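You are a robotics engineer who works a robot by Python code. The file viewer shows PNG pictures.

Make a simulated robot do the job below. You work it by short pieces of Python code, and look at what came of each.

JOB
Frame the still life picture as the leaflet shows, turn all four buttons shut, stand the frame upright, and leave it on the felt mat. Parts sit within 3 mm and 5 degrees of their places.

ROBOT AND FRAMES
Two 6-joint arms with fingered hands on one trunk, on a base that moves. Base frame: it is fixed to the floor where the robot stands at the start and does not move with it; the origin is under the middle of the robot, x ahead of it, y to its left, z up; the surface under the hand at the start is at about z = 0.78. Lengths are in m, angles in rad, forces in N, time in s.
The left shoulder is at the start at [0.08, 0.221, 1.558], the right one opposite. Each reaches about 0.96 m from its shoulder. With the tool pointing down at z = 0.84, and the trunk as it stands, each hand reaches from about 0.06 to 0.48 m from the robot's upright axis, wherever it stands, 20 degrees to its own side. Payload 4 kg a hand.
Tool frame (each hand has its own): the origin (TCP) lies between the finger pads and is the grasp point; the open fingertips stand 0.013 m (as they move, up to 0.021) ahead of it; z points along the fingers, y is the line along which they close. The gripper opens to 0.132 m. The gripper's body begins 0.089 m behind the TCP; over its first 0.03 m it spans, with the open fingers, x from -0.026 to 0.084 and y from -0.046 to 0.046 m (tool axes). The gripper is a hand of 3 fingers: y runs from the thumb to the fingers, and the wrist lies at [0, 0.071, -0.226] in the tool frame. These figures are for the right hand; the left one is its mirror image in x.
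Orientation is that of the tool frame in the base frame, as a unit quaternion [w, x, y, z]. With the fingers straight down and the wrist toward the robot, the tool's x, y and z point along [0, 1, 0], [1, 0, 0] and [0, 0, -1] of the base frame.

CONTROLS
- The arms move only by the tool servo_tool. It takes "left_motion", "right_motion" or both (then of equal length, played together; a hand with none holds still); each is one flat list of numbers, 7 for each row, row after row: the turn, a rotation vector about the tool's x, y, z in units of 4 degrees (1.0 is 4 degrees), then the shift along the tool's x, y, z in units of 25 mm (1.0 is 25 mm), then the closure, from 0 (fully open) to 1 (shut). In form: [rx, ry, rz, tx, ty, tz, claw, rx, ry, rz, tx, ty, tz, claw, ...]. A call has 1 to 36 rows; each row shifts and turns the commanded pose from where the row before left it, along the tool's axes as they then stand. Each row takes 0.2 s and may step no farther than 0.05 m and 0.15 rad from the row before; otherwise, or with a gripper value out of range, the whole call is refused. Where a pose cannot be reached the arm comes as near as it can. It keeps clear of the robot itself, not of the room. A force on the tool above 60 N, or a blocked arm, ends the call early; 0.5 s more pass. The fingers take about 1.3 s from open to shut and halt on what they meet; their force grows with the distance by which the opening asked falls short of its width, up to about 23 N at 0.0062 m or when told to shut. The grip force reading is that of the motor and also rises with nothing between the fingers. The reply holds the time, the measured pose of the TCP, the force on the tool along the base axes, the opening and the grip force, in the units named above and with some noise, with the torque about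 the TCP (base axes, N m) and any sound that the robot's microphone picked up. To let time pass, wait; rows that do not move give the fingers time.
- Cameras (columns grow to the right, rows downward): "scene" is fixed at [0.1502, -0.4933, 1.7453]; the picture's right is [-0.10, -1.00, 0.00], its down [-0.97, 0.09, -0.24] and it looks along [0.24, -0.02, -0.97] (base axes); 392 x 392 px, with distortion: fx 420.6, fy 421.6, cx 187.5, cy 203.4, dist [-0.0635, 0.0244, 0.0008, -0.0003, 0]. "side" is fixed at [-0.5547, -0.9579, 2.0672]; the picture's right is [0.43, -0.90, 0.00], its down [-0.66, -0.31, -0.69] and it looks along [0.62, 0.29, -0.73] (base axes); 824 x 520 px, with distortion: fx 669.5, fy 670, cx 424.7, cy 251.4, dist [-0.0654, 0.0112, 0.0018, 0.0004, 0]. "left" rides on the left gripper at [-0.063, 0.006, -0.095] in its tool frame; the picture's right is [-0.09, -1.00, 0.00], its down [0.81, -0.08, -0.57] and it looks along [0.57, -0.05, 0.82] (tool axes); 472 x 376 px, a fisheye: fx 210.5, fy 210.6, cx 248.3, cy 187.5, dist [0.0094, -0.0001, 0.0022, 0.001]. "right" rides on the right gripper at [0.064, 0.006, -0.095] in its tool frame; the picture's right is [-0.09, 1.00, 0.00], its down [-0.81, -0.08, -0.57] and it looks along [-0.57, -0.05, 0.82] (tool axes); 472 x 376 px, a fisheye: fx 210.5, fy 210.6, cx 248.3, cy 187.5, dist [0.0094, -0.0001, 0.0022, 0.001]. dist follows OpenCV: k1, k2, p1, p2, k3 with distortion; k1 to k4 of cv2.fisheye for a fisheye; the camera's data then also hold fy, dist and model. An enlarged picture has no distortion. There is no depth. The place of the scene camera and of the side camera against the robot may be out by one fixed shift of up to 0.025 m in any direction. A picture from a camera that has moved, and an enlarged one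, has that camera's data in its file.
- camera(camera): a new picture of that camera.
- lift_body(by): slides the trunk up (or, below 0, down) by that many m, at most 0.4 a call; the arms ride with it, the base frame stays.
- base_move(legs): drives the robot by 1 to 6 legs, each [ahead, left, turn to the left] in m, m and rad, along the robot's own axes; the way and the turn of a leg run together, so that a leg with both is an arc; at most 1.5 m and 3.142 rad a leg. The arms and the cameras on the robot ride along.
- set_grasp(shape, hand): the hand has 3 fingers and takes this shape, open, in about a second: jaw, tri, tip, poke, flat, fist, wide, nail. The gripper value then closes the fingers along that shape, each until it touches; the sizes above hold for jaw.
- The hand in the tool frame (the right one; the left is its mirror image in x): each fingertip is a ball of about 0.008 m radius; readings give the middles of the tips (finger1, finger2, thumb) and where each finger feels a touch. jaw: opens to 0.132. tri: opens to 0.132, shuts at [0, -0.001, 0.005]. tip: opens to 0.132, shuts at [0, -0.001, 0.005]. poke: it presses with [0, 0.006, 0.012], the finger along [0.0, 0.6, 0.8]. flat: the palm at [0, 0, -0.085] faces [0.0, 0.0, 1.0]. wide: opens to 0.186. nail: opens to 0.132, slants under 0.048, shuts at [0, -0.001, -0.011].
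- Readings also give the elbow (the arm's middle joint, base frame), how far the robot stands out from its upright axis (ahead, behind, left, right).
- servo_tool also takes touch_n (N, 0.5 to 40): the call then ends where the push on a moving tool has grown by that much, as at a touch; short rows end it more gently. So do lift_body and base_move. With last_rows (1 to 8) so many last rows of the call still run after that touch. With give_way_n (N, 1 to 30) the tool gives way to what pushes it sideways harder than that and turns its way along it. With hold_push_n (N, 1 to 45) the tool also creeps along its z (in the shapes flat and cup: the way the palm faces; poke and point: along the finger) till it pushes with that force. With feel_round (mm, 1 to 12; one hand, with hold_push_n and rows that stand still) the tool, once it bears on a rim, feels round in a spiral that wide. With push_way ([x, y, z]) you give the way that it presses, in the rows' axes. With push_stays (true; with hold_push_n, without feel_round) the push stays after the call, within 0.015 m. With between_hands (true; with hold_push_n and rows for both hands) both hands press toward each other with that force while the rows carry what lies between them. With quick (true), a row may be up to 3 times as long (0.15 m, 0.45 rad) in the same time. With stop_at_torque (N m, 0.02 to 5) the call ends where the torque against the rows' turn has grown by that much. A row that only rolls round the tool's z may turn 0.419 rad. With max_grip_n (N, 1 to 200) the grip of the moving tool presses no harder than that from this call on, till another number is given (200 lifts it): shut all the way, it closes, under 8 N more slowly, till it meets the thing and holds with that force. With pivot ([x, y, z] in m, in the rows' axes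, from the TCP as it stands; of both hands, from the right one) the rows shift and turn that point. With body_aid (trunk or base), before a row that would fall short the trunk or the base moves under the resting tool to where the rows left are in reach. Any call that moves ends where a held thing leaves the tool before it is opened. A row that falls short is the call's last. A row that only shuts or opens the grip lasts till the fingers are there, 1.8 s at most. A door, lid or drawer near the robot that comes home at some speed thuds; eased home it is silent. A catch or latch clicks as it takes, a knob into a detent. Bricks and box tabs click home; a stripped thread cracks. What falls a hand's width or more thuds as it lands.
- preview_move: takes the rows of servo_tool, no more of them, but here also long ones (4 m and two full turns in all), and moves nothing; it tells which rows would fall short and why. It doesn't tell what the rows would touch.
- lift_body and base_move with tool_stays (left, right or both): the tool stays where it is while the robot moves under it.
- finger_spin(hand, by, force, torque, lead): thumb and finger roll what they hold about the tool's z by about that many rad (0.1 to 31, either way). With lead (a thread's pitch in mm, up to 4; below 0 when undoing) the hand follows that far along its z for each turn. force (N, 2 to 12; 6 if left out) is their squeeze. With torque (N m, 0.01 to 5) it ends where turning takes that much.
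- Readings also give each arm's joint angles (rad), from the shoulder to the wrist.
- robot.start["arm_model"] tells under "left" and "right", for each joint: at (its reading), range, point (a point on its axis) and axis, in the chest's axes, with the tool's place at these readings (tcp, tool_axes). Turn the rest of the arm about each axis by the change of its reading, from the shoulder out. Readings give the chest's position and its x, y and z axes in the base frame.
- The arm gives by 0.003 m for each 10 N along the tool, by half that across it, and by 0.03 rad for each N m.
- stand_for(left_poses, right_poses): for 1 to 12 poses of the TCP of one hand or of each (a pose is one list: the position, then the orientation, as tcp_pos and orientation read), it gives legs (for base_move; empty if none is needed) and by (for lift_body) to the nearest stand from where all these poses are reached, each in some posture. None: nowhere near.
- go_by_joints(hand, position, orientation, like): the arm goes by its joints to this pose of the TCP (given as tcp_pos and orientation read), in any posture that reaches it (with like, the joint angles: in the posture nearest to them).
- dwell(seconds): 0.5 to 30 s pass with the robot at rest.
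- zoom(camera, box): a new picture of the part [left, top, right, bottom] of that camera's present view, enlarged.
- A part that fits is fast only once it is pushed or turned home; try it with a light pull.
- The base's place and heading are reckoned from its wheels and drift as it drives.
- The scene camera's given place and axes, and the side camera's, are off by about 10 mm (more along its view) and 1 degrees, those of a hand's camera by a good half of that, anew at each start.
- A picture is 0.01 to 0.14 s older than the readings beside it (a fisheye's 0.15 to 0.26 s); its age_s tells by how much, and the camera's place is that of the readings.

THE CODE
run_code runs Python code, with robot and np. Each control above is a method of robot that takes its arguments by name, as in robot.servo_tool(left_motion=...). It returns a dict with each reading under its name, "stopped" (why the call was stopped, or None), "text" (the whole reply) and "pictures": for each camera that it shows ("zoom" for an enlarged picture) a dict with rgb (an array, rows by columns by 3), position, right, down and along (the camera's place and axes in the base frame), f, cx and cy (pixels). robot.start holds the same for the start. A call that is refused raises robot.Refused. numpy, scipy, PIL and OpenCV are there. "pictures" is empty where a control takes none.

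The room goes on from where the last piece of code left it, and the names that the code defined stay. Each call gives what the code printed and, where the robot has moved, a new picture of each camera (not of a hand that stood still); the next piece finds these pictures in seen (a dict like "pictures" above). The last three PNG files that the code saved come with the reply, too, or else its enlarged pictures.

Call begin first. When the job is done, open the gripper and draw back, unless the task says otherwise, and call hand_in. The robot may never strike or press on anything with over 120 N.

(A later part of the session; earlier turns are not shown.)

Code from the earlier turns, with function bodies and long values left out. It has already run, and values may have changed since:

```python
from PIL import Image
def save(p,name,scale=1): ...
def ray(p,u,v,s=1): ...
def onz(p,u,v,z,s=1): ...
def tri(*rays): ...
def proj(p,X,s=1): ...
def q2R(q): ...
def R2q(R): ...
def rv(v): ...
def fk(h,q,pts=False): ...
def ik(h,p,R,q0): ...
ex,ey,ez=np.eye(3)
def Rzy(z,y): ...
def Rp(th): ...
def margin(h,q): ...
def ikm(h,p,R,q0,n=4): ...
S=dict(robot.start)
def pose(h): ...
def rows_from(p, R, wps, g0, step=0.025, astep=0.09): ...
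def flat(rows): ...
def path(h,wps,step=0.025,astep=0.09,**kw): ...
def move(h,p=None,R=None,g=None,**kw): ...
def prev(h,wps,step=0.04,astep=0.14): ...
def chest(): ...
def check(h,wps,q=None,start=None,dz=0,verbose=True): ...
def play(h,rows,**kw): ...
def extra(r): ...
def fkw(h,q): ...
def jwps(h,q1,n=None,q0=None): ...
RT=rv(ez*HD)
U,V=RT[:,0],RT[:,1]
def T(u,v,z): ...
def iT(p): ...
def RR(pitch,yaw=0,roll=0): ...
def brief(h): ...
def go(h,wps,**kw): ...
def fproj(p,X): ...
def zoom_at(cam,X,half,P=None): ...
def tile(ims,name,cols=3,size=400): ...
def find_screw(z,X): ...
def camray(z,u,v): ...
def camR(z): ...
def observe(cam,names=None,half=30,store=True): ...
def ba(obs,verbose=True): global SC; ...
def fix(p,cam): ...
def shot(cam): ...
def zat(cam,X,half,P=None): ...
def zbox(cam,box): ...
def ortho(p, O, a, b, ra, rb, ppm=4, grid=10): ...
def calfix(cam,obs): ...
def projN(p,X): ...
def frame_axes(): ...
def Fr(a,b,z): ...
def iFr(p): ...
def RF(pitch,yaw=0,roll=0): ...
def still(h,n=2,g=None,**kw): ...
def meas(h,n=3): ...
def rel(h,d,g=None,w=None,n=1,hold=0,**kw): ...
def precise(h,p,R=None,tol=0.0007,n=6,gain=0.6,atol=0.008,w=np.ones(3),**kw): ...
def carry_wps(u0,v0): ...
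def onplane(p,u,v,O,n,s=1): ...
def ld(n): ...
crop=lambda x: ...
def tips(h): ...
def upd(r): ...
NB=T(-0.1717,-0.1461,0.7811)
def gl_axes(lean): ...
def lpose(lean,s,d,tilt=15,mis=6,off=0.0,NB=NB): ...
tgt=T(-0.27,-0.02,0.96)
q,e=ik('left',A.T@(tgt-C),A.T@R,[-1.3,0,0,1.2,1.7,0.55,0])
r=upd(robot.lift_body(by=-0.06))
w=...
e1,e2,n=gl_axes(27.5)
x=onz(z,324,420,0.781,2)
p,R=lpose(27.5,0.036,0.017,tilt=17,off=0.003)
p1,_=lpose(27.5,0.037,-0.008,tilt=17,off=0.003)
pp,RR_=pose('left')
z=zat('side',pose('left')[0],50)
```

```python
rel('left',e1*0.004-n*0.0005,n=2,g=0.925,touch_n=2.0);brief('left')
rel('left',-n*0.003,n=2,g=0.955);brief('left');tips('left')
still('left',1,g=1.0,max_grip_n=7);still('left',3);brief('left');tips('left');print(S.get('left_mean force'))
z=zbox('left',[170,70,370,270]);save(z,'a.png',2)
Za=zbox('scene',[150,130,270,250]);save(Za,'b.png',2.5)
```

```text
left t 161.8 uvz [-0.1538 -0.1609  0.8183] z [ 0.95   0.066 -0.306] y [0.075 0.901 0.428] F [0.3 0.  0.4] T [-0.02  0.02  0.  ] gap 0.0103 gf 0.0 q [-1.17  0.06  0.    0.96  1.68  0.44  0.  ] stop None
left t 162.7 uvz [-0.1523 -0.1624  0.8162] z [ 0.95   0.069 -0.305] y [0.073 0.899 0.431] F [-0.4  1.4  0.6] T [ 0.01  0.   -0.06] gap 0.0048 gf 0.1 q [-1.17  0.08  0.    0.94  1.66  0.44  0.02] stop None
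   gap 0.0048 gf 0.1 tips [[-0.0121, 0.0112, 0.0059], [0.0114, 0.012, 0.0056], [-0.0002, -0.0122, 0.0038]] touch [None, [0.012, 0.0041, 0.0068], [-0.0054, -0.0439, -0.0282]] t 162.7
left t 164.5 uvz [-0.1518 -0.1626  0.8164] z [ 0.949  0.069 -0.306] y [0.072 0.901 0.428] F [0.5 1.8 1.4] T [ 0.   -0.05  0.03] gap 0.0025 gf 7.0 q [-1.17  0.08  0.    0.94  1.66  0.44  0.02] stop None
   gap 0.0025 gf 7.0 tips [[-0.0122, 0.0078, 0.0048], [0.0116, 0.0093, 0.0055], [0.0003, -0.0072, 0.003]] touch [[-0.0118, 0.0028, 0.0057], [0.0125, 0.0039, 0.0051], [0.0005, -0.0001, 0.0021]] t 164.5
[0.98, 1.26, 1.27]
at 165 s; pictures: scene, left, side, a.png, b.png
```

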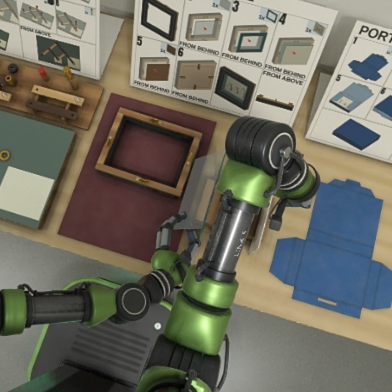

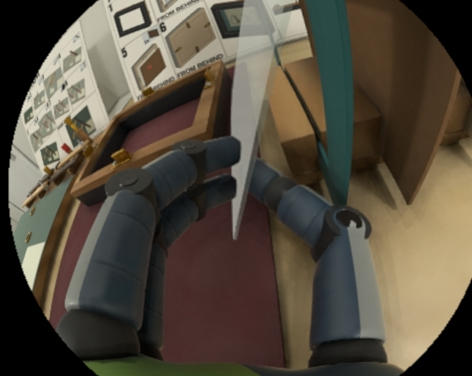

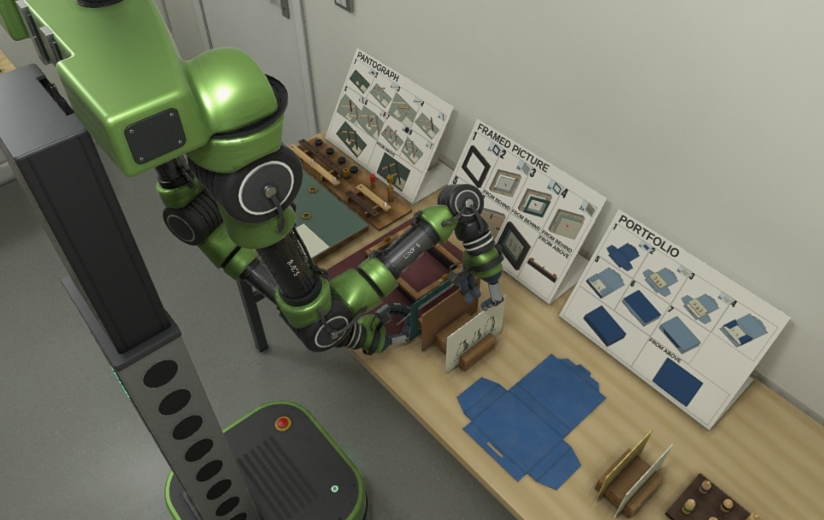

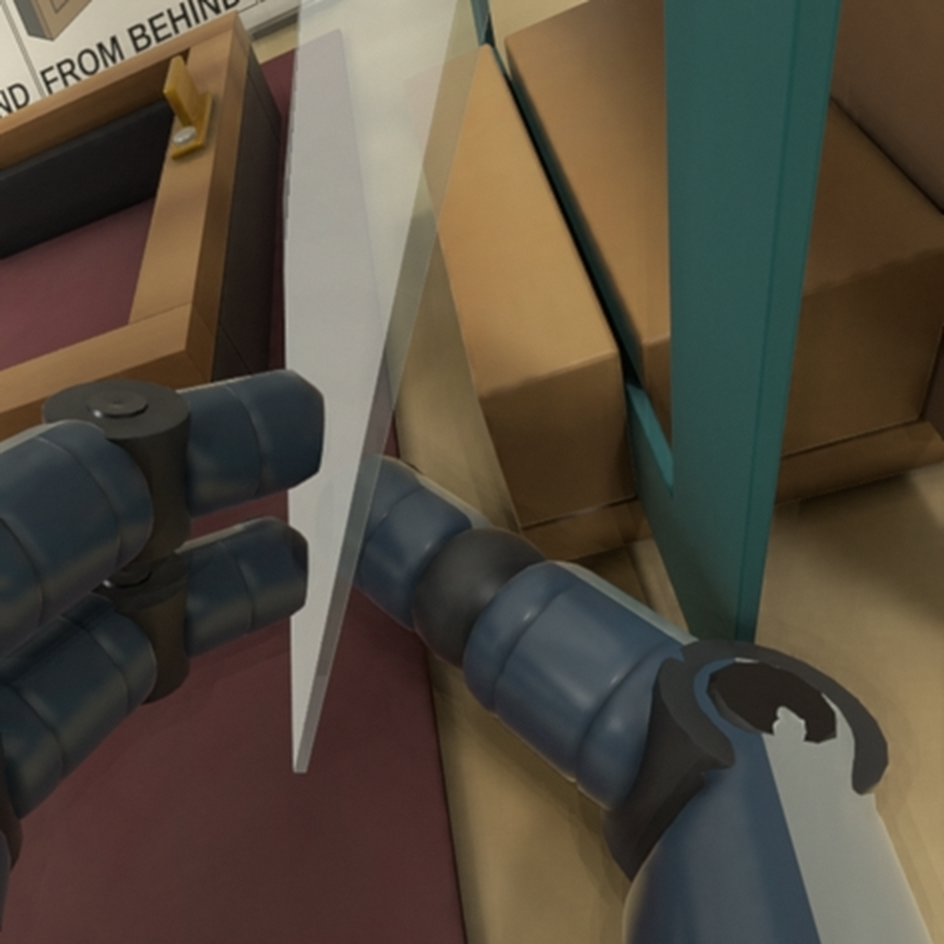

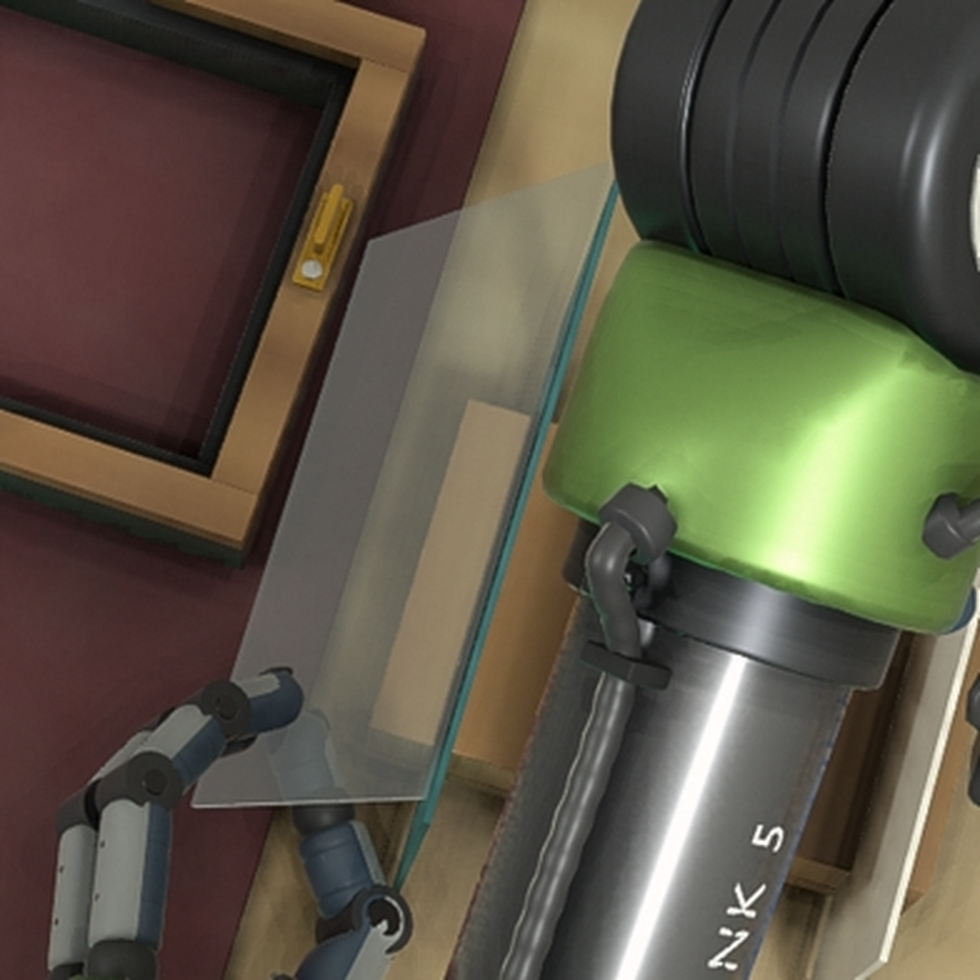

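```python
nb=onz(Za,193,805,0.7811,2.5);fb=onz(Za,369,240,0.7811,2.5);print(iT(nb),iT(fb))
E1=(fb-nb)/np.linalg.norm(fb-nb);EL=np.cross(ez,E1);NB=nb
def arc(h,O,axis,deg,n=None,shift=np.zeros(3),g=None,start=None):
    p,R=pose(h) if start is None else start; n=n or max(1,int(np.ceil(abs(deg)/2.0))); out=[]
    for i in range(1,n+1):
        Q=rv(np.array(axis)*np.radians(deg)*i/n); out.append((O+Q@(p-O)+shift*i/n,Q@R,g))
    return out
path('left',arc('left',NB,E1,-14,n=9,shift=ez*0.0005));still('left',3);brief('left');tips('left');print(S.get('left_mean force'))
Za=zbox('scene',[150,130,270,250]);save(Za,'b.png',2.5)
```

```text
[-0.1724 -0.1435  0.7811] [ 0.0064 -0.1396  0.7811]
left t 167.8 uvz [-0.1528 -0.1541  0.8188] z [ 0.95  -0.003 -0.314] y [0.069 0.977 0.202] F [-0.3  0.3 -0.5] T [0.01 0.02 0.01] gap 0.0024 gf 6.6 q [-1.13  0.02  0.    0.97  1.12  0.4   0.68] stop None
   gap 0.0024 gf 6.6 tips [[-0.0118, 0.0083, 0.005], [0.0116, 0.0093, 0.0055], [0.0003, -0.0072, 0.003]] touch [[-0.0103, 0.0007, 0.0048], [0.0113, 0.003, 0.0041], [-0.0007, -0.0003, 0.0029]] t 167.8
[-0.6, 0.22, 0.66]
at 168 s; pictures: scene, left, side, b.png
```

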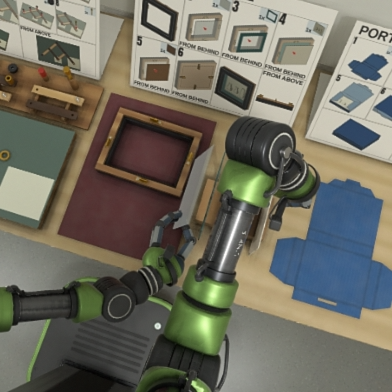

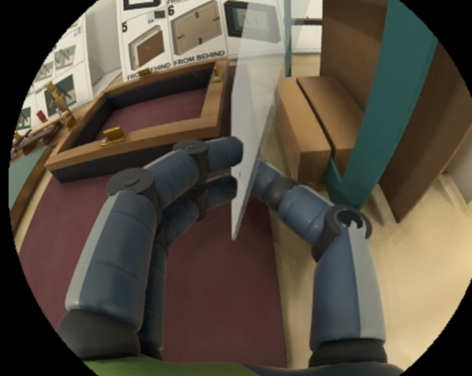

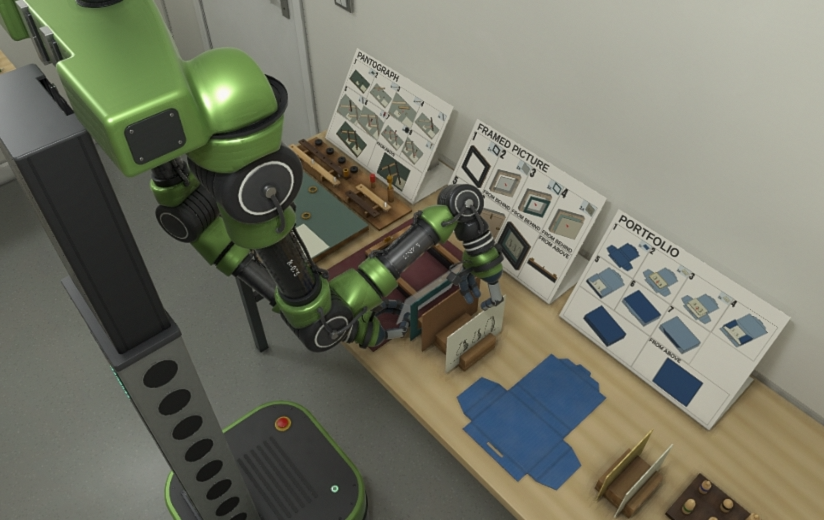

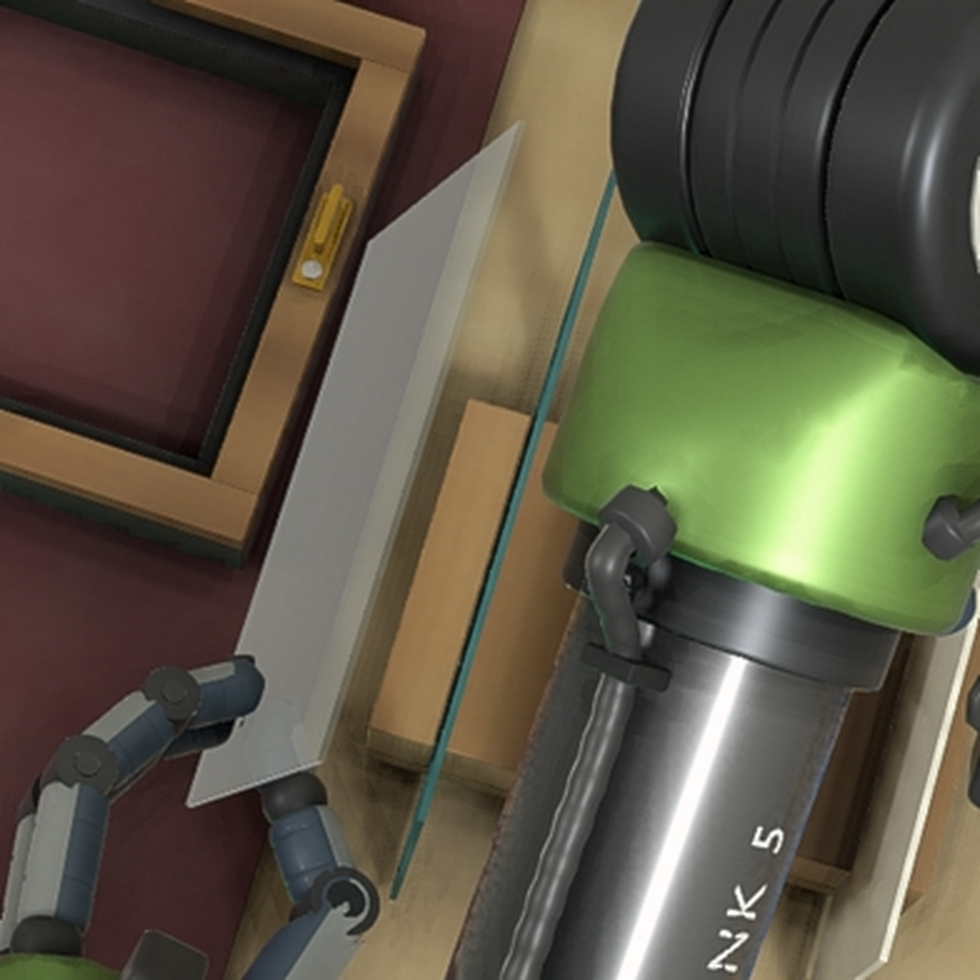

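```python
print(iT(onz(Za,521,121,0.9095,2.5)),iT(onz(Za,321,763,0.9095,2.5)),iT(onz(Za,188,805,0.7811,2.5)))
path('left',arc('left',NB,E1,-13,n=9,shift=-EL*0.0005));still('left',3);brief('left');tips('left');print(S.get('left_mean force'))
Za=zbox('scene',[150,130,270,250]);save(Za,'b.png',2.5)
Zb=zbox('side',[375,255,495,355]);save(Zb,'a.png',1.5)
```

```text
[ 0.0064 -0.1784  0.9095] [-0.1724 -0.1809  0.9095] [-0.1728 -0.1421  0.7811]
left t 170.7 uvz [-0.1525 -0.1465  0.8216] z [ 0.952 -0.078 -0.297] y [ 0.075  0.997 -0.022] F [ 0.3 -0.4 -0.2] T [-0.03 -0.    0.01] gap 0.0001 gf 6.7 q [-1.1  -0.    0.    0.93  0.63  0.51  1.28] stop None
   gap 0.0001 gf 6.7 tips [[-0.0121, 0.0074, 0.0057], [0.0115, 0.0082, 0.005], [0.001, -0.0066, 0.0038]] touch [[-0.0106, 0.0011, 0.0054], [0.0119, 0.0029, 0.0061], [0.0007, -0.0011, 0.0032]] t 170.7
[0.03, -0.14, -0.03]
at 171 s; pictures: scene, left, side, b.png, a.png
```

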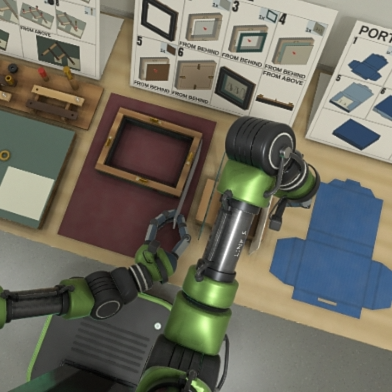

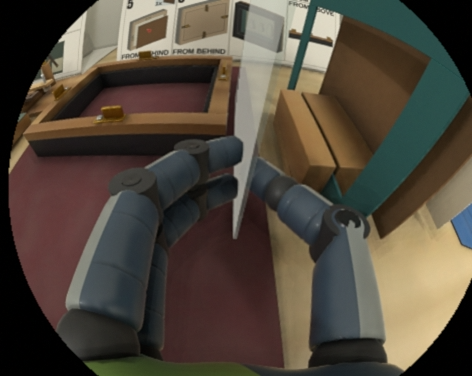

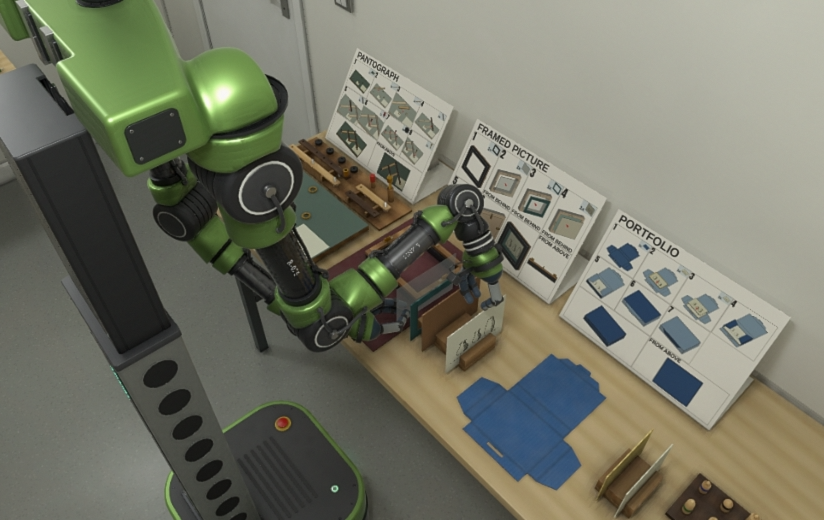

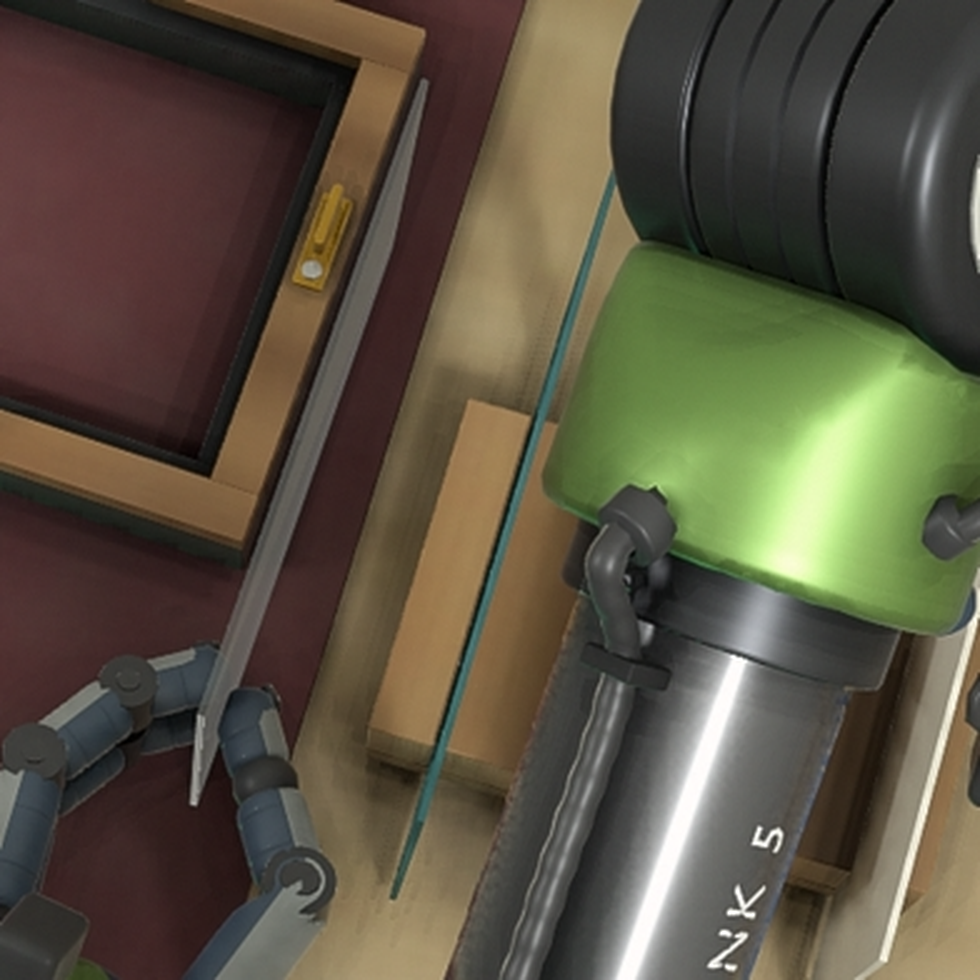

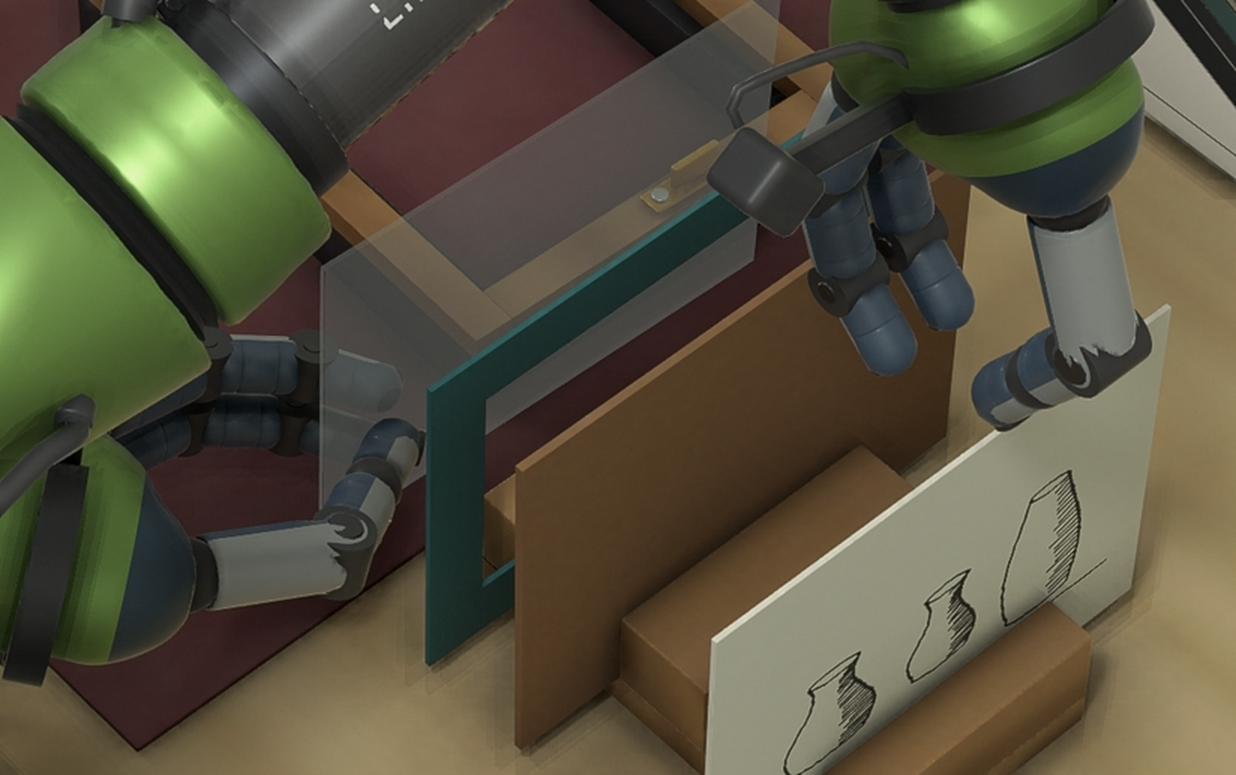

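```python
nt=onz(Za,200,716,0.9142,2.5);ft=onz(Za,425,80,0.9142,2.5);nb=onz(Za,194,804,0.7811,2.5);fb=onz(Za,391,245,0.7811,2.5);print(iT(nt),iT(ft),iT(nb),iT(fb))
E1=(fb-nb)/np.linalg.norm(fb-nb);EL=np.cross(ez,E1);NB=nb
path('left',arc('left',NB,E1,-4,n=4,shift=EL*0.0005));still('left',3);brief('left');print(S.get('left_mean force'))
Za=zbox('scene',[150,130,270,250]);save(Za,'b.png',2.5)
check('right',[(T(-0.085,-0.22,0.965),RR(86,91),None),(T(-0.083,-0.135,0.945),rv(V*-0.0)@RR(96,89),None)])
check('right',[(T(-0.085,-0.22,0.965),RR(86,91),None),(T(-0.083,-0.135,0.945),rv(V*-0.1)@RR(96,89),None),(T(-0.083,-0.138,0.88),RR(98,89),None)])
```

```text
[-0.1712 -0.1487  0.9142] [ 0.0077 -0.1514  0.9142] [-0.172  -0.1436  0.7811] [ 0.007  -0.1464  0.7811]
left t 172.7 uvz [-0.1535 -0.1422  0.8215] z [ 0.951 -0.101 -0.29 ] y [ 0.077  0.993 -0.093] F [-0.4  0.8  0.2] T [ 0.03 -0.03  0.02] gap 0.0001 gf 6.8 q [-1.08 -0.01  0.    0.9   0.52  0.56  1.43] stop None
[-0.19, -0.04, 0.02]
  chk right [ 0.361 -0.596  0.965] [-0.19  0.12  0.    1.75 -0.66 -1.91 -1.62] err 0.0 margin 0.09 jump 0.07
  chk right [ 0.397 -0.519  0.945] [-0.45  0.22  0.    1.52 -0.79 -2.01 -1.36] err 0.0056 margin 0.0 jump 0.1
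  chk right [ 0.361 -0.596  0.965] [-0.19  0.12  0.    1.75 -0.66 -1.91 -1.62] err 0.0 margin 0.09 jump 0.07
  chk right [ 0.397 -0.519  0.945] [-0.47  0.17  0.    1.59 -0.81 -1.98 -1.29] err 0.0 margin 0.02 jump 0.11
  chk right [ 0.396 -0.521  0.88 ] [-0.46  0.24  0.    1.3  -0.77 -1.9  -1.21] err 0.0 margin 0.06 jump 0.15
at 173 s; pictures: scene, left, side, b.png
```

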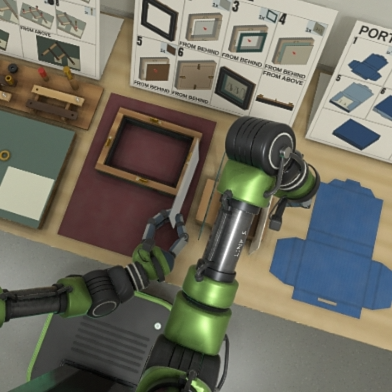

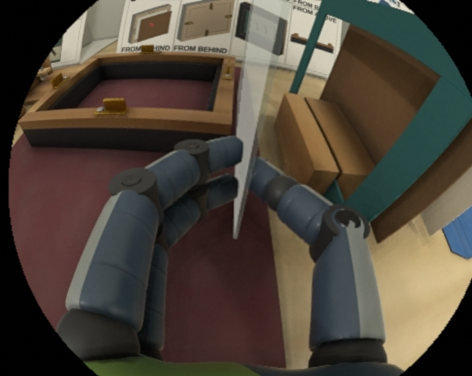

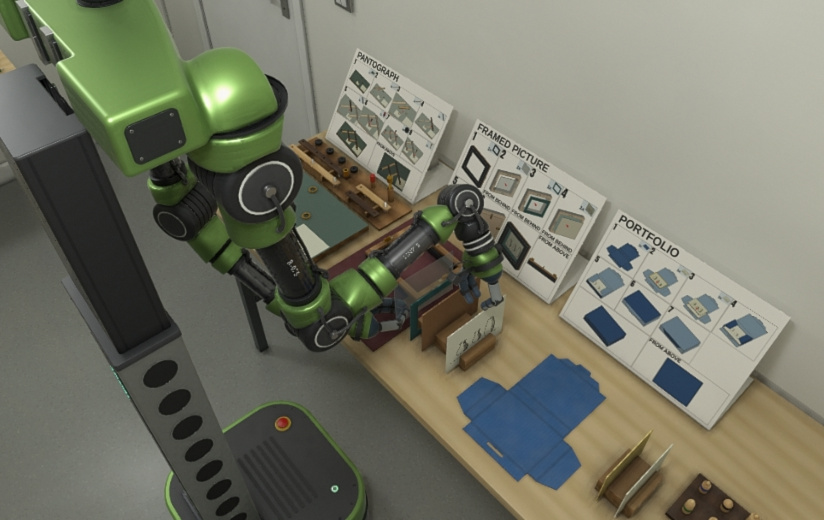

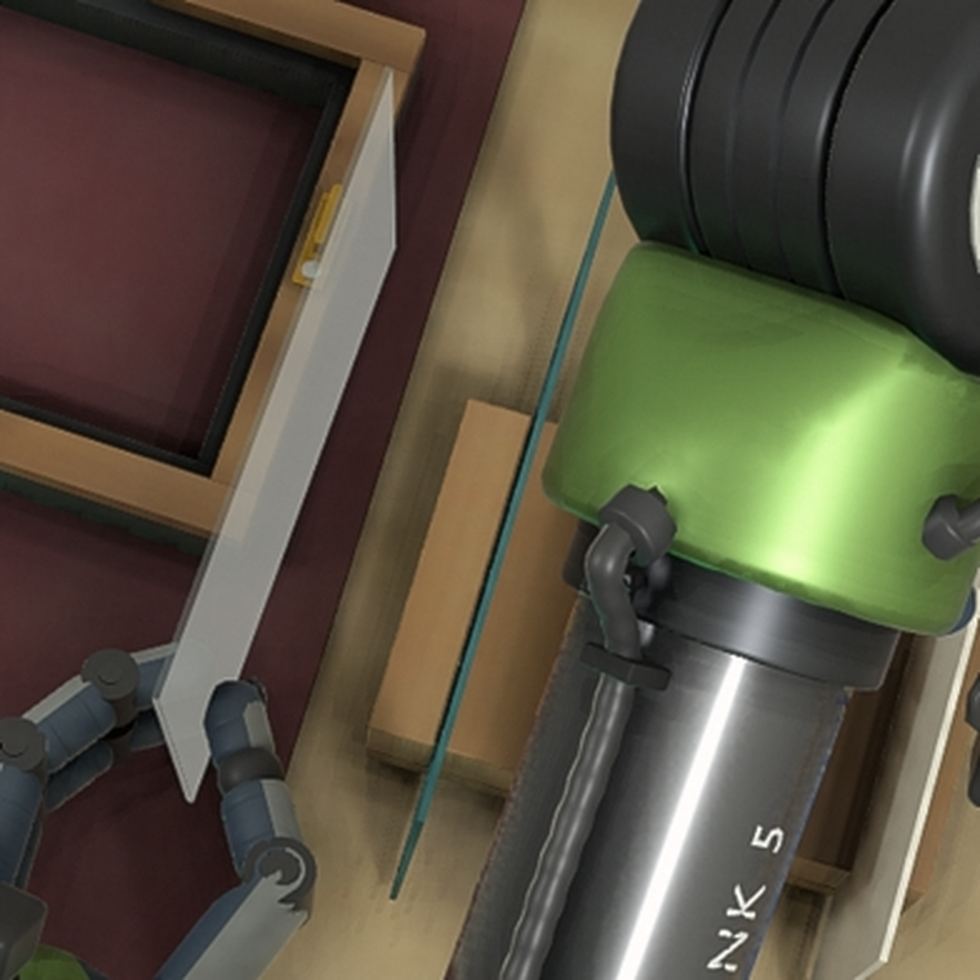

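```python
nt=onz(Za,157,701,0.914,2.5);ft=onz(Za,390,68,0.914,2.5);nb=onz(Za,191,801,0.7811,2.5);fb=onz(Za,395,247,0.7811,2.5);print(iT(nt),iT(ft),iT(nb),iT(fb))
mt=(nt+ft)/2;mb=(nb+fb)/2;g1=(ft-nt)/np.linalg.norm(ft-nt);g2=(mt-mb)/np.linalg.norm(mt-mb);gn=np.cross(g2,g1);print(RT.T@g1,RT.T@g2,RT.T@gn)
Rg=Rzy(-g2,gn)
Rh=rv(V*-0.09)@Rg
still('right',1,g=0.90)
go('right',[(T(-0.085,-0.22,0.965),rv(V*-0.05)@RR(87,91),None),(mt+ez*0.028,Rh,None)],step=0.015)
precise('right',mt+g2*0.022-gn*0.0,Rh)
z=zbox('right',[150,20,360,330]);save(z,'a.png',2)
for a in (nt,ft,nb,fb):print(proj(z,a,2))
```

```text
[-0.1708 -0.1373  0.914 ] [ 0.0081 -0.1417  0.914 ] [-0.1714 -0.1425  0.7811] [ 0.0067 -0.1477  0.7811]
[ 0.9997 -0.0245  0.    ] [0.0074 0.0424 0.9991] [ 0.0245  0.9988 -0.0426]
right t 177.7 uvz [-0.0791 -0.1404  0.9418] z [ 0.085 -0.049 -0.995] y [ 0.032  0.998 -0.046] F [ 0.4 -0.2 -0.1] T [ 0.02 -0.02  0.03] gap 0.0132 gf 0.0 q [-0.44  0.15  0.    1.62 -0.76 -1.97 -1.31] stop None
right t 179.3 uvz [-0.0816 -0.1389  0.9361] z [ 0.081 -0.039 -0.996] y [ 0.031  0.999 -0.037] F [ 0.   0.4 -0.5] T [-0.03 -0.   -0.01] gap 0.0132 gf 0.0 q [-0.44  0.15  0.    1.61 -0.74 -1.96 -1.29] stop None
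[417.9739  44.1475]
[480.5777 665.2993]
[431.5596  92.8302]
[465.837  479.6819]
at 179 s; pictures: scene, right, side, a.png
```

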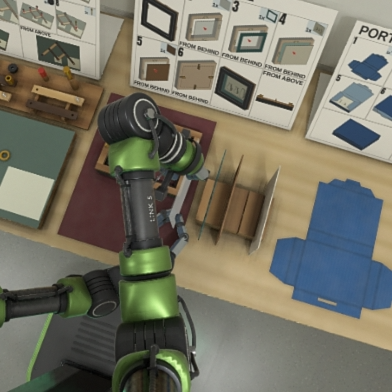

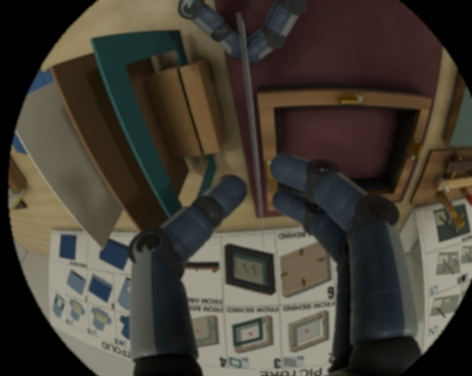

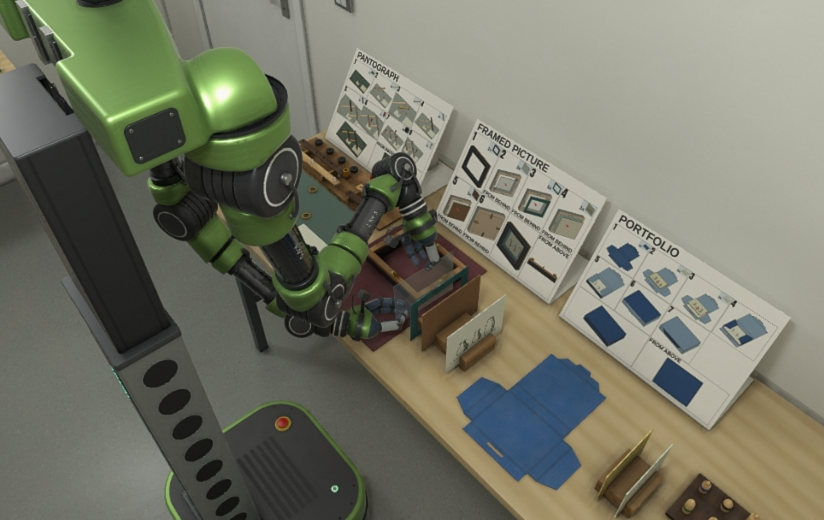

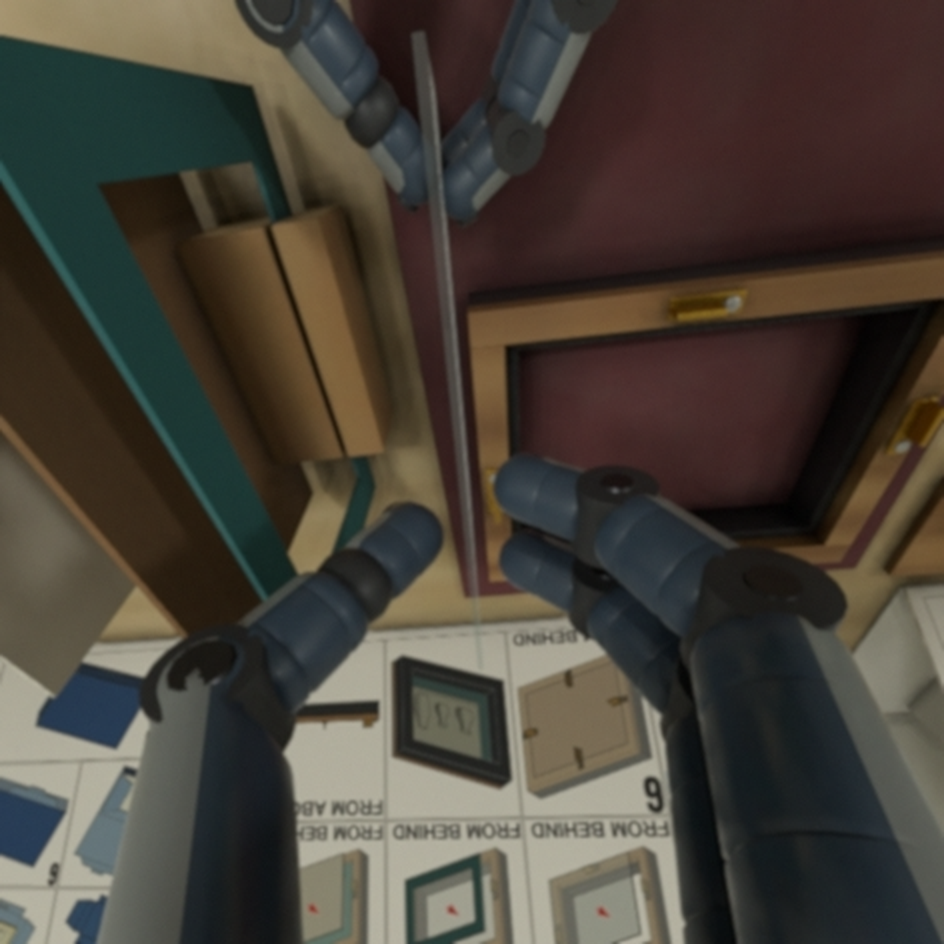

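```python
move('right',mt-g2*0.034+gn*0.0008,Rh,step=0.006,touch_n=2.0);brief('right');tips('right')
pp,R_=pose('right');tip=pp+R_[:,2]*0.0045;print('n',(tip-mt)@gn,'along',(tip-mt)@g1,'depth',-(tip-mt)@g2)
z=zbox('right',[150,20,360,330]);save(z,'a.png',2)
```

```text
right t 182.0 uvz [-0.0803 -0.141   0.8788] z [ 0.084 -0.045 -0.995] y [ 0.025  0.999 -0.043] F [0.2 0.1 0.6] T [-0.01 -0.04 -0.01] gap 0.0132 gf 0.1 q [-0.44  0.15  0.    1.44 -0.72 -1.83 -1.18] stop None
   gap 0.0132 gf 0.1 tips [[0.0122, 0.0135, 0.0051], [-0.0119, 0.0149, 0.0053], [0.0003, -0.016, 0.0039]] touch None t 182.0
n 3.227293799879073e-05 along 0.0015323655707206634 depth 0.0397037183329982
at 182 s; pictures: scene, right, side, a.png
```

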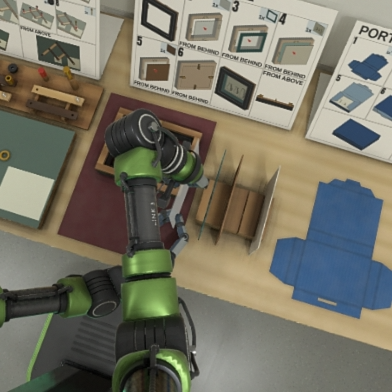

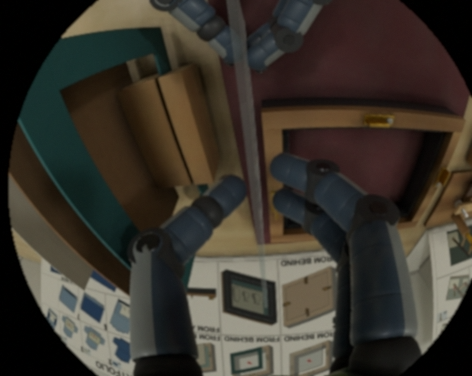

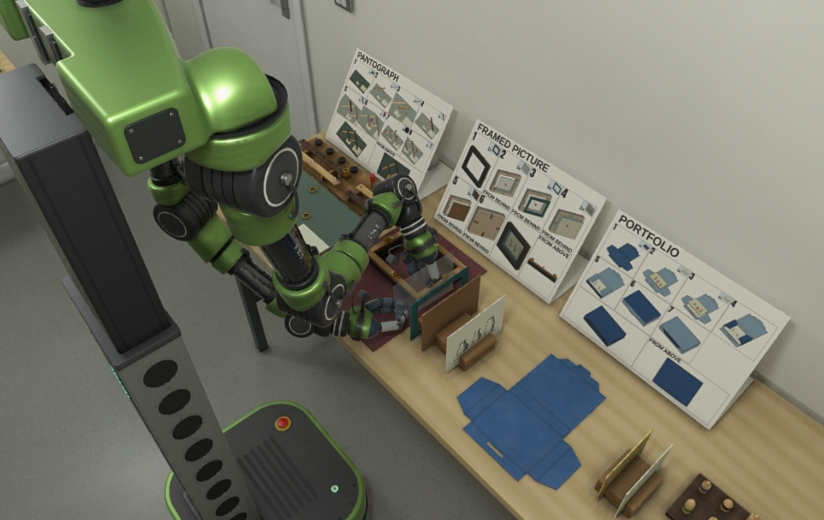

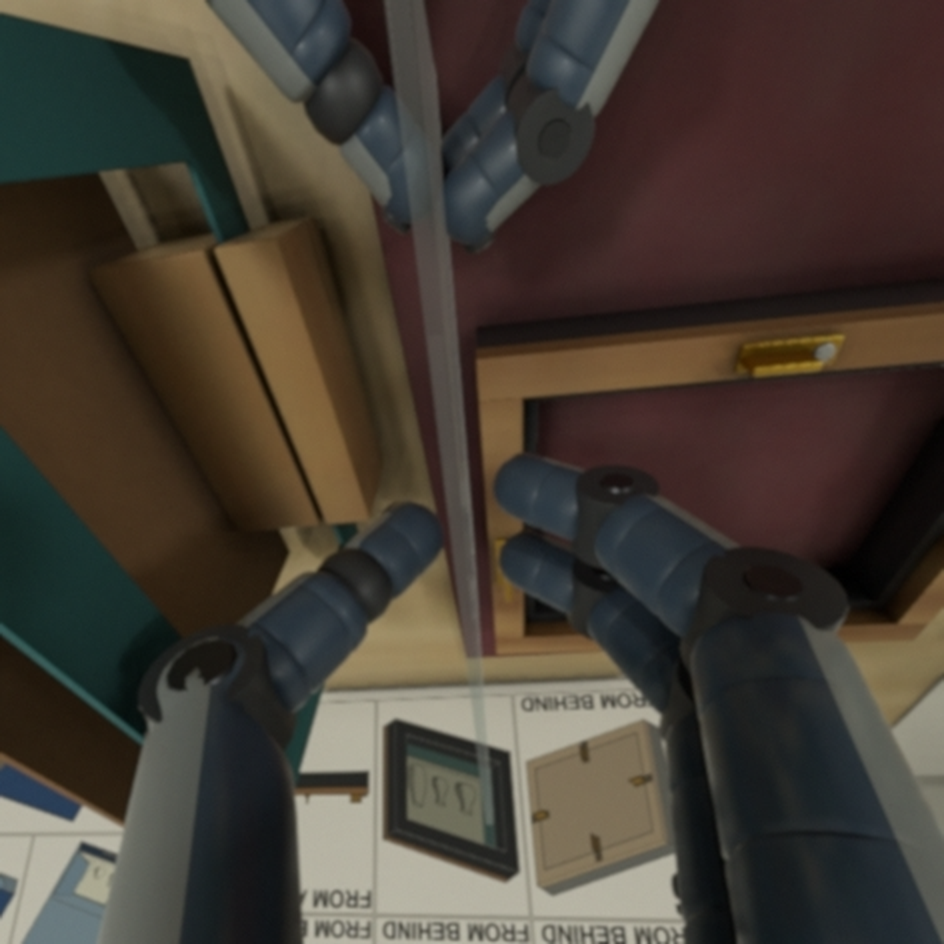

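```python
still('right',1,g=1.0,max_grip_n=8);still('right',3);brief('right');tips('right')
still('left',1,g=0.86);still('left',2);tips('left');tips('right')
GRASP=meas('right',1)
rel('right',ez*0.005,n=2,hold=3);brief('right');tips('right');print(S.get('right_mean force'))
A0=zbox('left',[170,20,370,270]);B0=zbox('right',[150,20,360,330])
upd(robot.dwell(seconds=10));tips('right');print(S.get('right_mean force'))
A1=zbox('left',[170,20,370,270]);B1=zbox('right',[150,20,360,330])
def ovl(A0,A1): return np.dstack([A0['rgb'][...,1],A1['rgb'][...,1],A1['rgb'][...,1]])
Image.fromarray(np.hstack([ovl(A0,A1),ovl(B0,B1)]).astype(np.uint8)).resize((1416,708)).save('a.png')
```

```text
right t 184.0 uvz [-0.0801 -0.1414  0.8788] z [ 0.084 -0.045 -0.995] y [ 0.025  0.999 -0.043] F [ 0.4 -0.1  0.3] T [0.01 0.02 0.02] gap 0.0003 gf 8.1 q [-0.44  0.15  0.    1.44 -0.72 -1.83 -1.18] stop None
   gap 0.0003 gf 8.1 tips [[0.0124, 0.0075, 0.005], [-0.0123, 0.0081, 0.0054], [-0.0006, -0.0083, 0.0037]] touch [[0.0123, 0.0007, 0.005], [-0.0112, 0.0005, 0.0055], [-0.0004, -0.0014, 0.0045]] t 184.0
   gap 0.0182 gf 0.0 tips [[-0.0125, 0.0171, 0.0051], [0.0116, 0.0166, 0.005], [-0.0002, -0.0177, 0.0041]] touch None t 185.7
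   gap 0.0003 gf 8.1 tips [[0.0124, 0.0075, 0.005], [-0.0123, 0.0081, 0.0054], [-0.0006, -0.0083, 0.0037]] touch [[0.0122, 0.0001, 0.0051], [-0.0124, 0.0011, 0.0051], [0.0, -0.0011, 0.0037]] t 185.7
right t 187.5 uvz [-0.0818 -0.1389  0.8836] z [ 0.082 -0.047 -0.995] y [ 0.024  0.999 -0.045] F [-0.3 -0.1 -0.9] T [ 0.05  0.   -0.04] gap 0.0003 gf 7.7 q [-0.44  0.15  0.    1.45 -0.72 -1.84 -1.19] stop None
   gap 0.0003 gf 7.7 tips [[0.0124, 0.0075, 0.005], [-0.0123, 0.0081, 0.0054], [-0.0006, -0.0083, 0.0037]] touch [[0.0123, 0.0016, 0.005], [-0.0109, 0.0007, 0.0053], [0.0002, -0.0008, 0.004]] t 187.5
[-0.14, -0.19, -0.48]
   gap 0.0003 gf 8.0 tips [[0.0124, 0.0075, 0.005], [-0.0123, 0.0081, 0.0054], [-0.0006, -0.0083, 0.0037]] touch [[0.0123, 0.0007, 0.0054], [-0.0102, 0.0008, 0.0046], [-0.0004, -0.0012, 0.0033]] t 197.5
[-0.05, -0.03, -0.46]
at 198 s; pictures: scene, right, left, side, a.png
```

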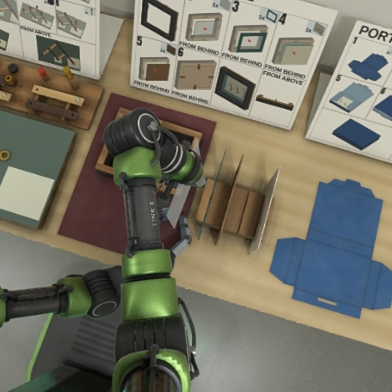

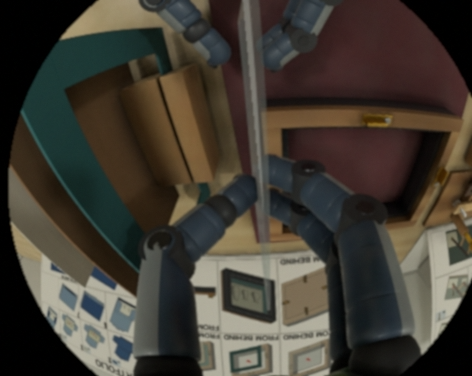

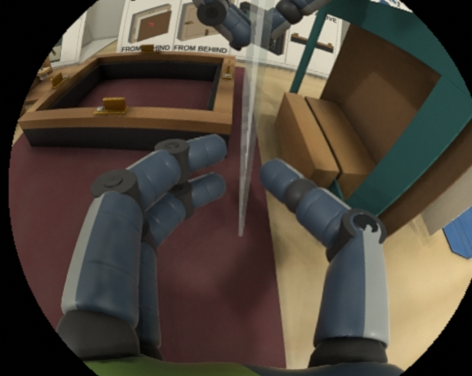

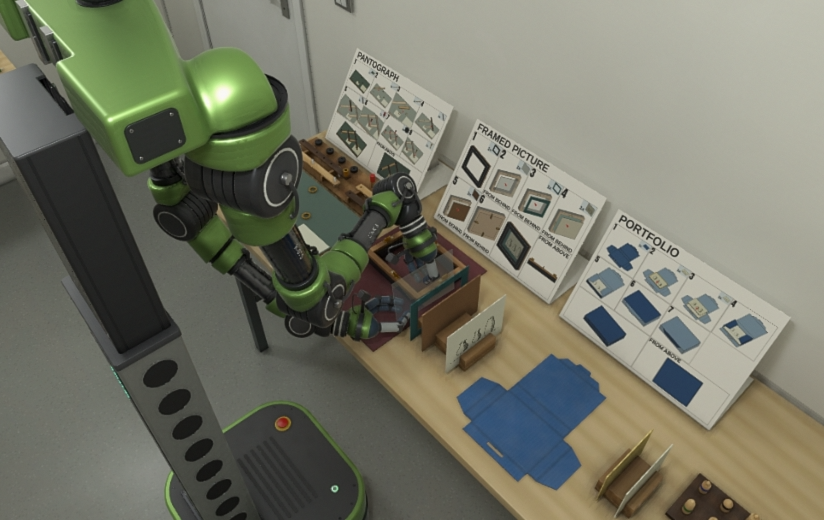

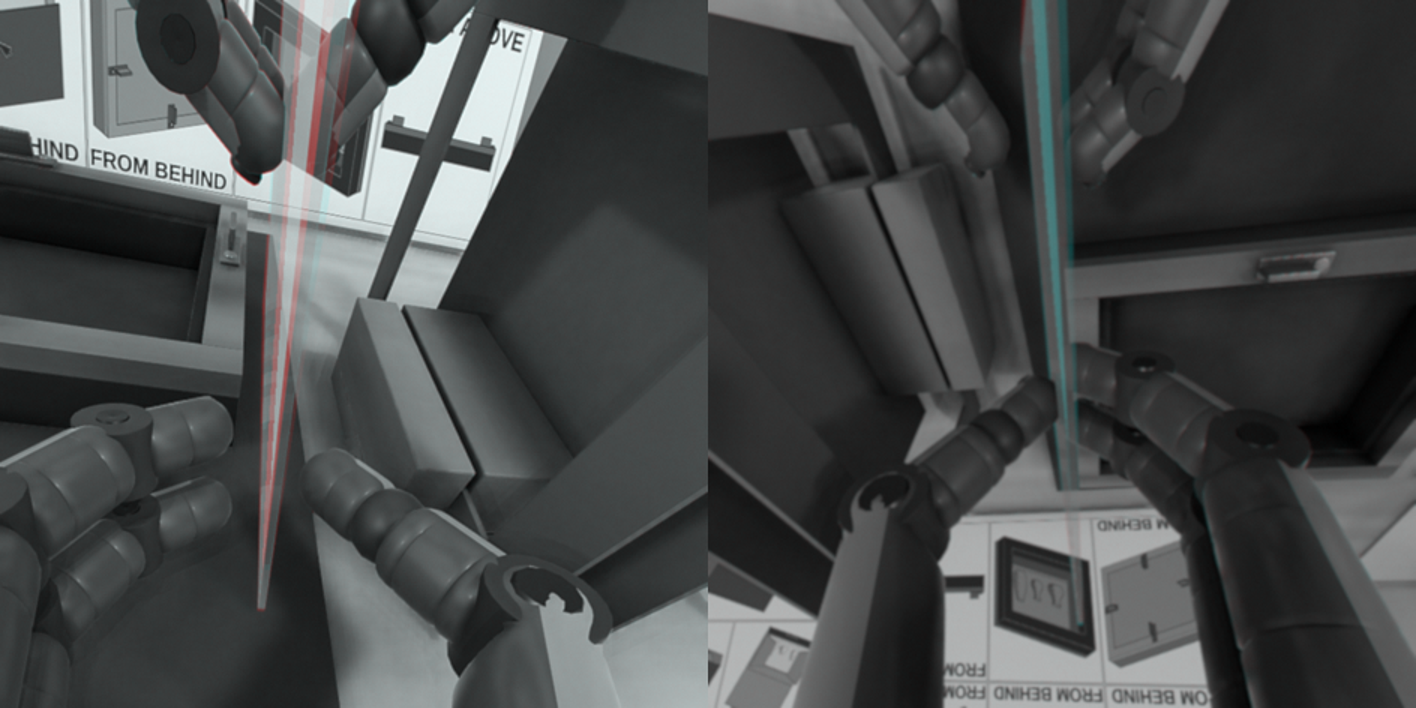

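```python
upd(robot.dwell(seconds=15));tips('right');print(S.get('right_mean force'));brief('right')
A2=zbox('left',[170,20,370,270]);B2=zbox('right',[150,20,360,330])
Image.fromarray(np.hstack([ovl(A1,A2),ovl(B1,B2)]).astype(np.uint8)).resize((1416,708)).save('a.png')
Zb=zbox('side',[375,245,495,345]);save(Zb,'b.png',1.5)
```

```text
gap 0.0003 gf 8.1 tips [[0.0118, 0.0058, 0.0052], [-0.0123, 0.0081, 0.0054], [-0.0006, -0.0083, 0.0037]] touch [[0.011, 0.0007, 0.0047], [-0.0123, 0.0001, 0.0054], [0.0007, -0.0015, 0.0036]] t 212.5
[-0.1, -0.02, -0.56]
right t 212.5 uvz [-0.0818 -0.1389  0.8836] z [ 0.082 -0.045 -0.996] y [ 0.023  0.999 -0.043] F [ 0.1  0.4 -0.6] T [-0.02 -0.01  0.  ] gap 0.0003 gf 8.1 q [-0.44  0.15  0.    1.45 -0.72 -1.84 -1.19] stop None
at 213 s; pictures: scene, side, a.png, b.png
```

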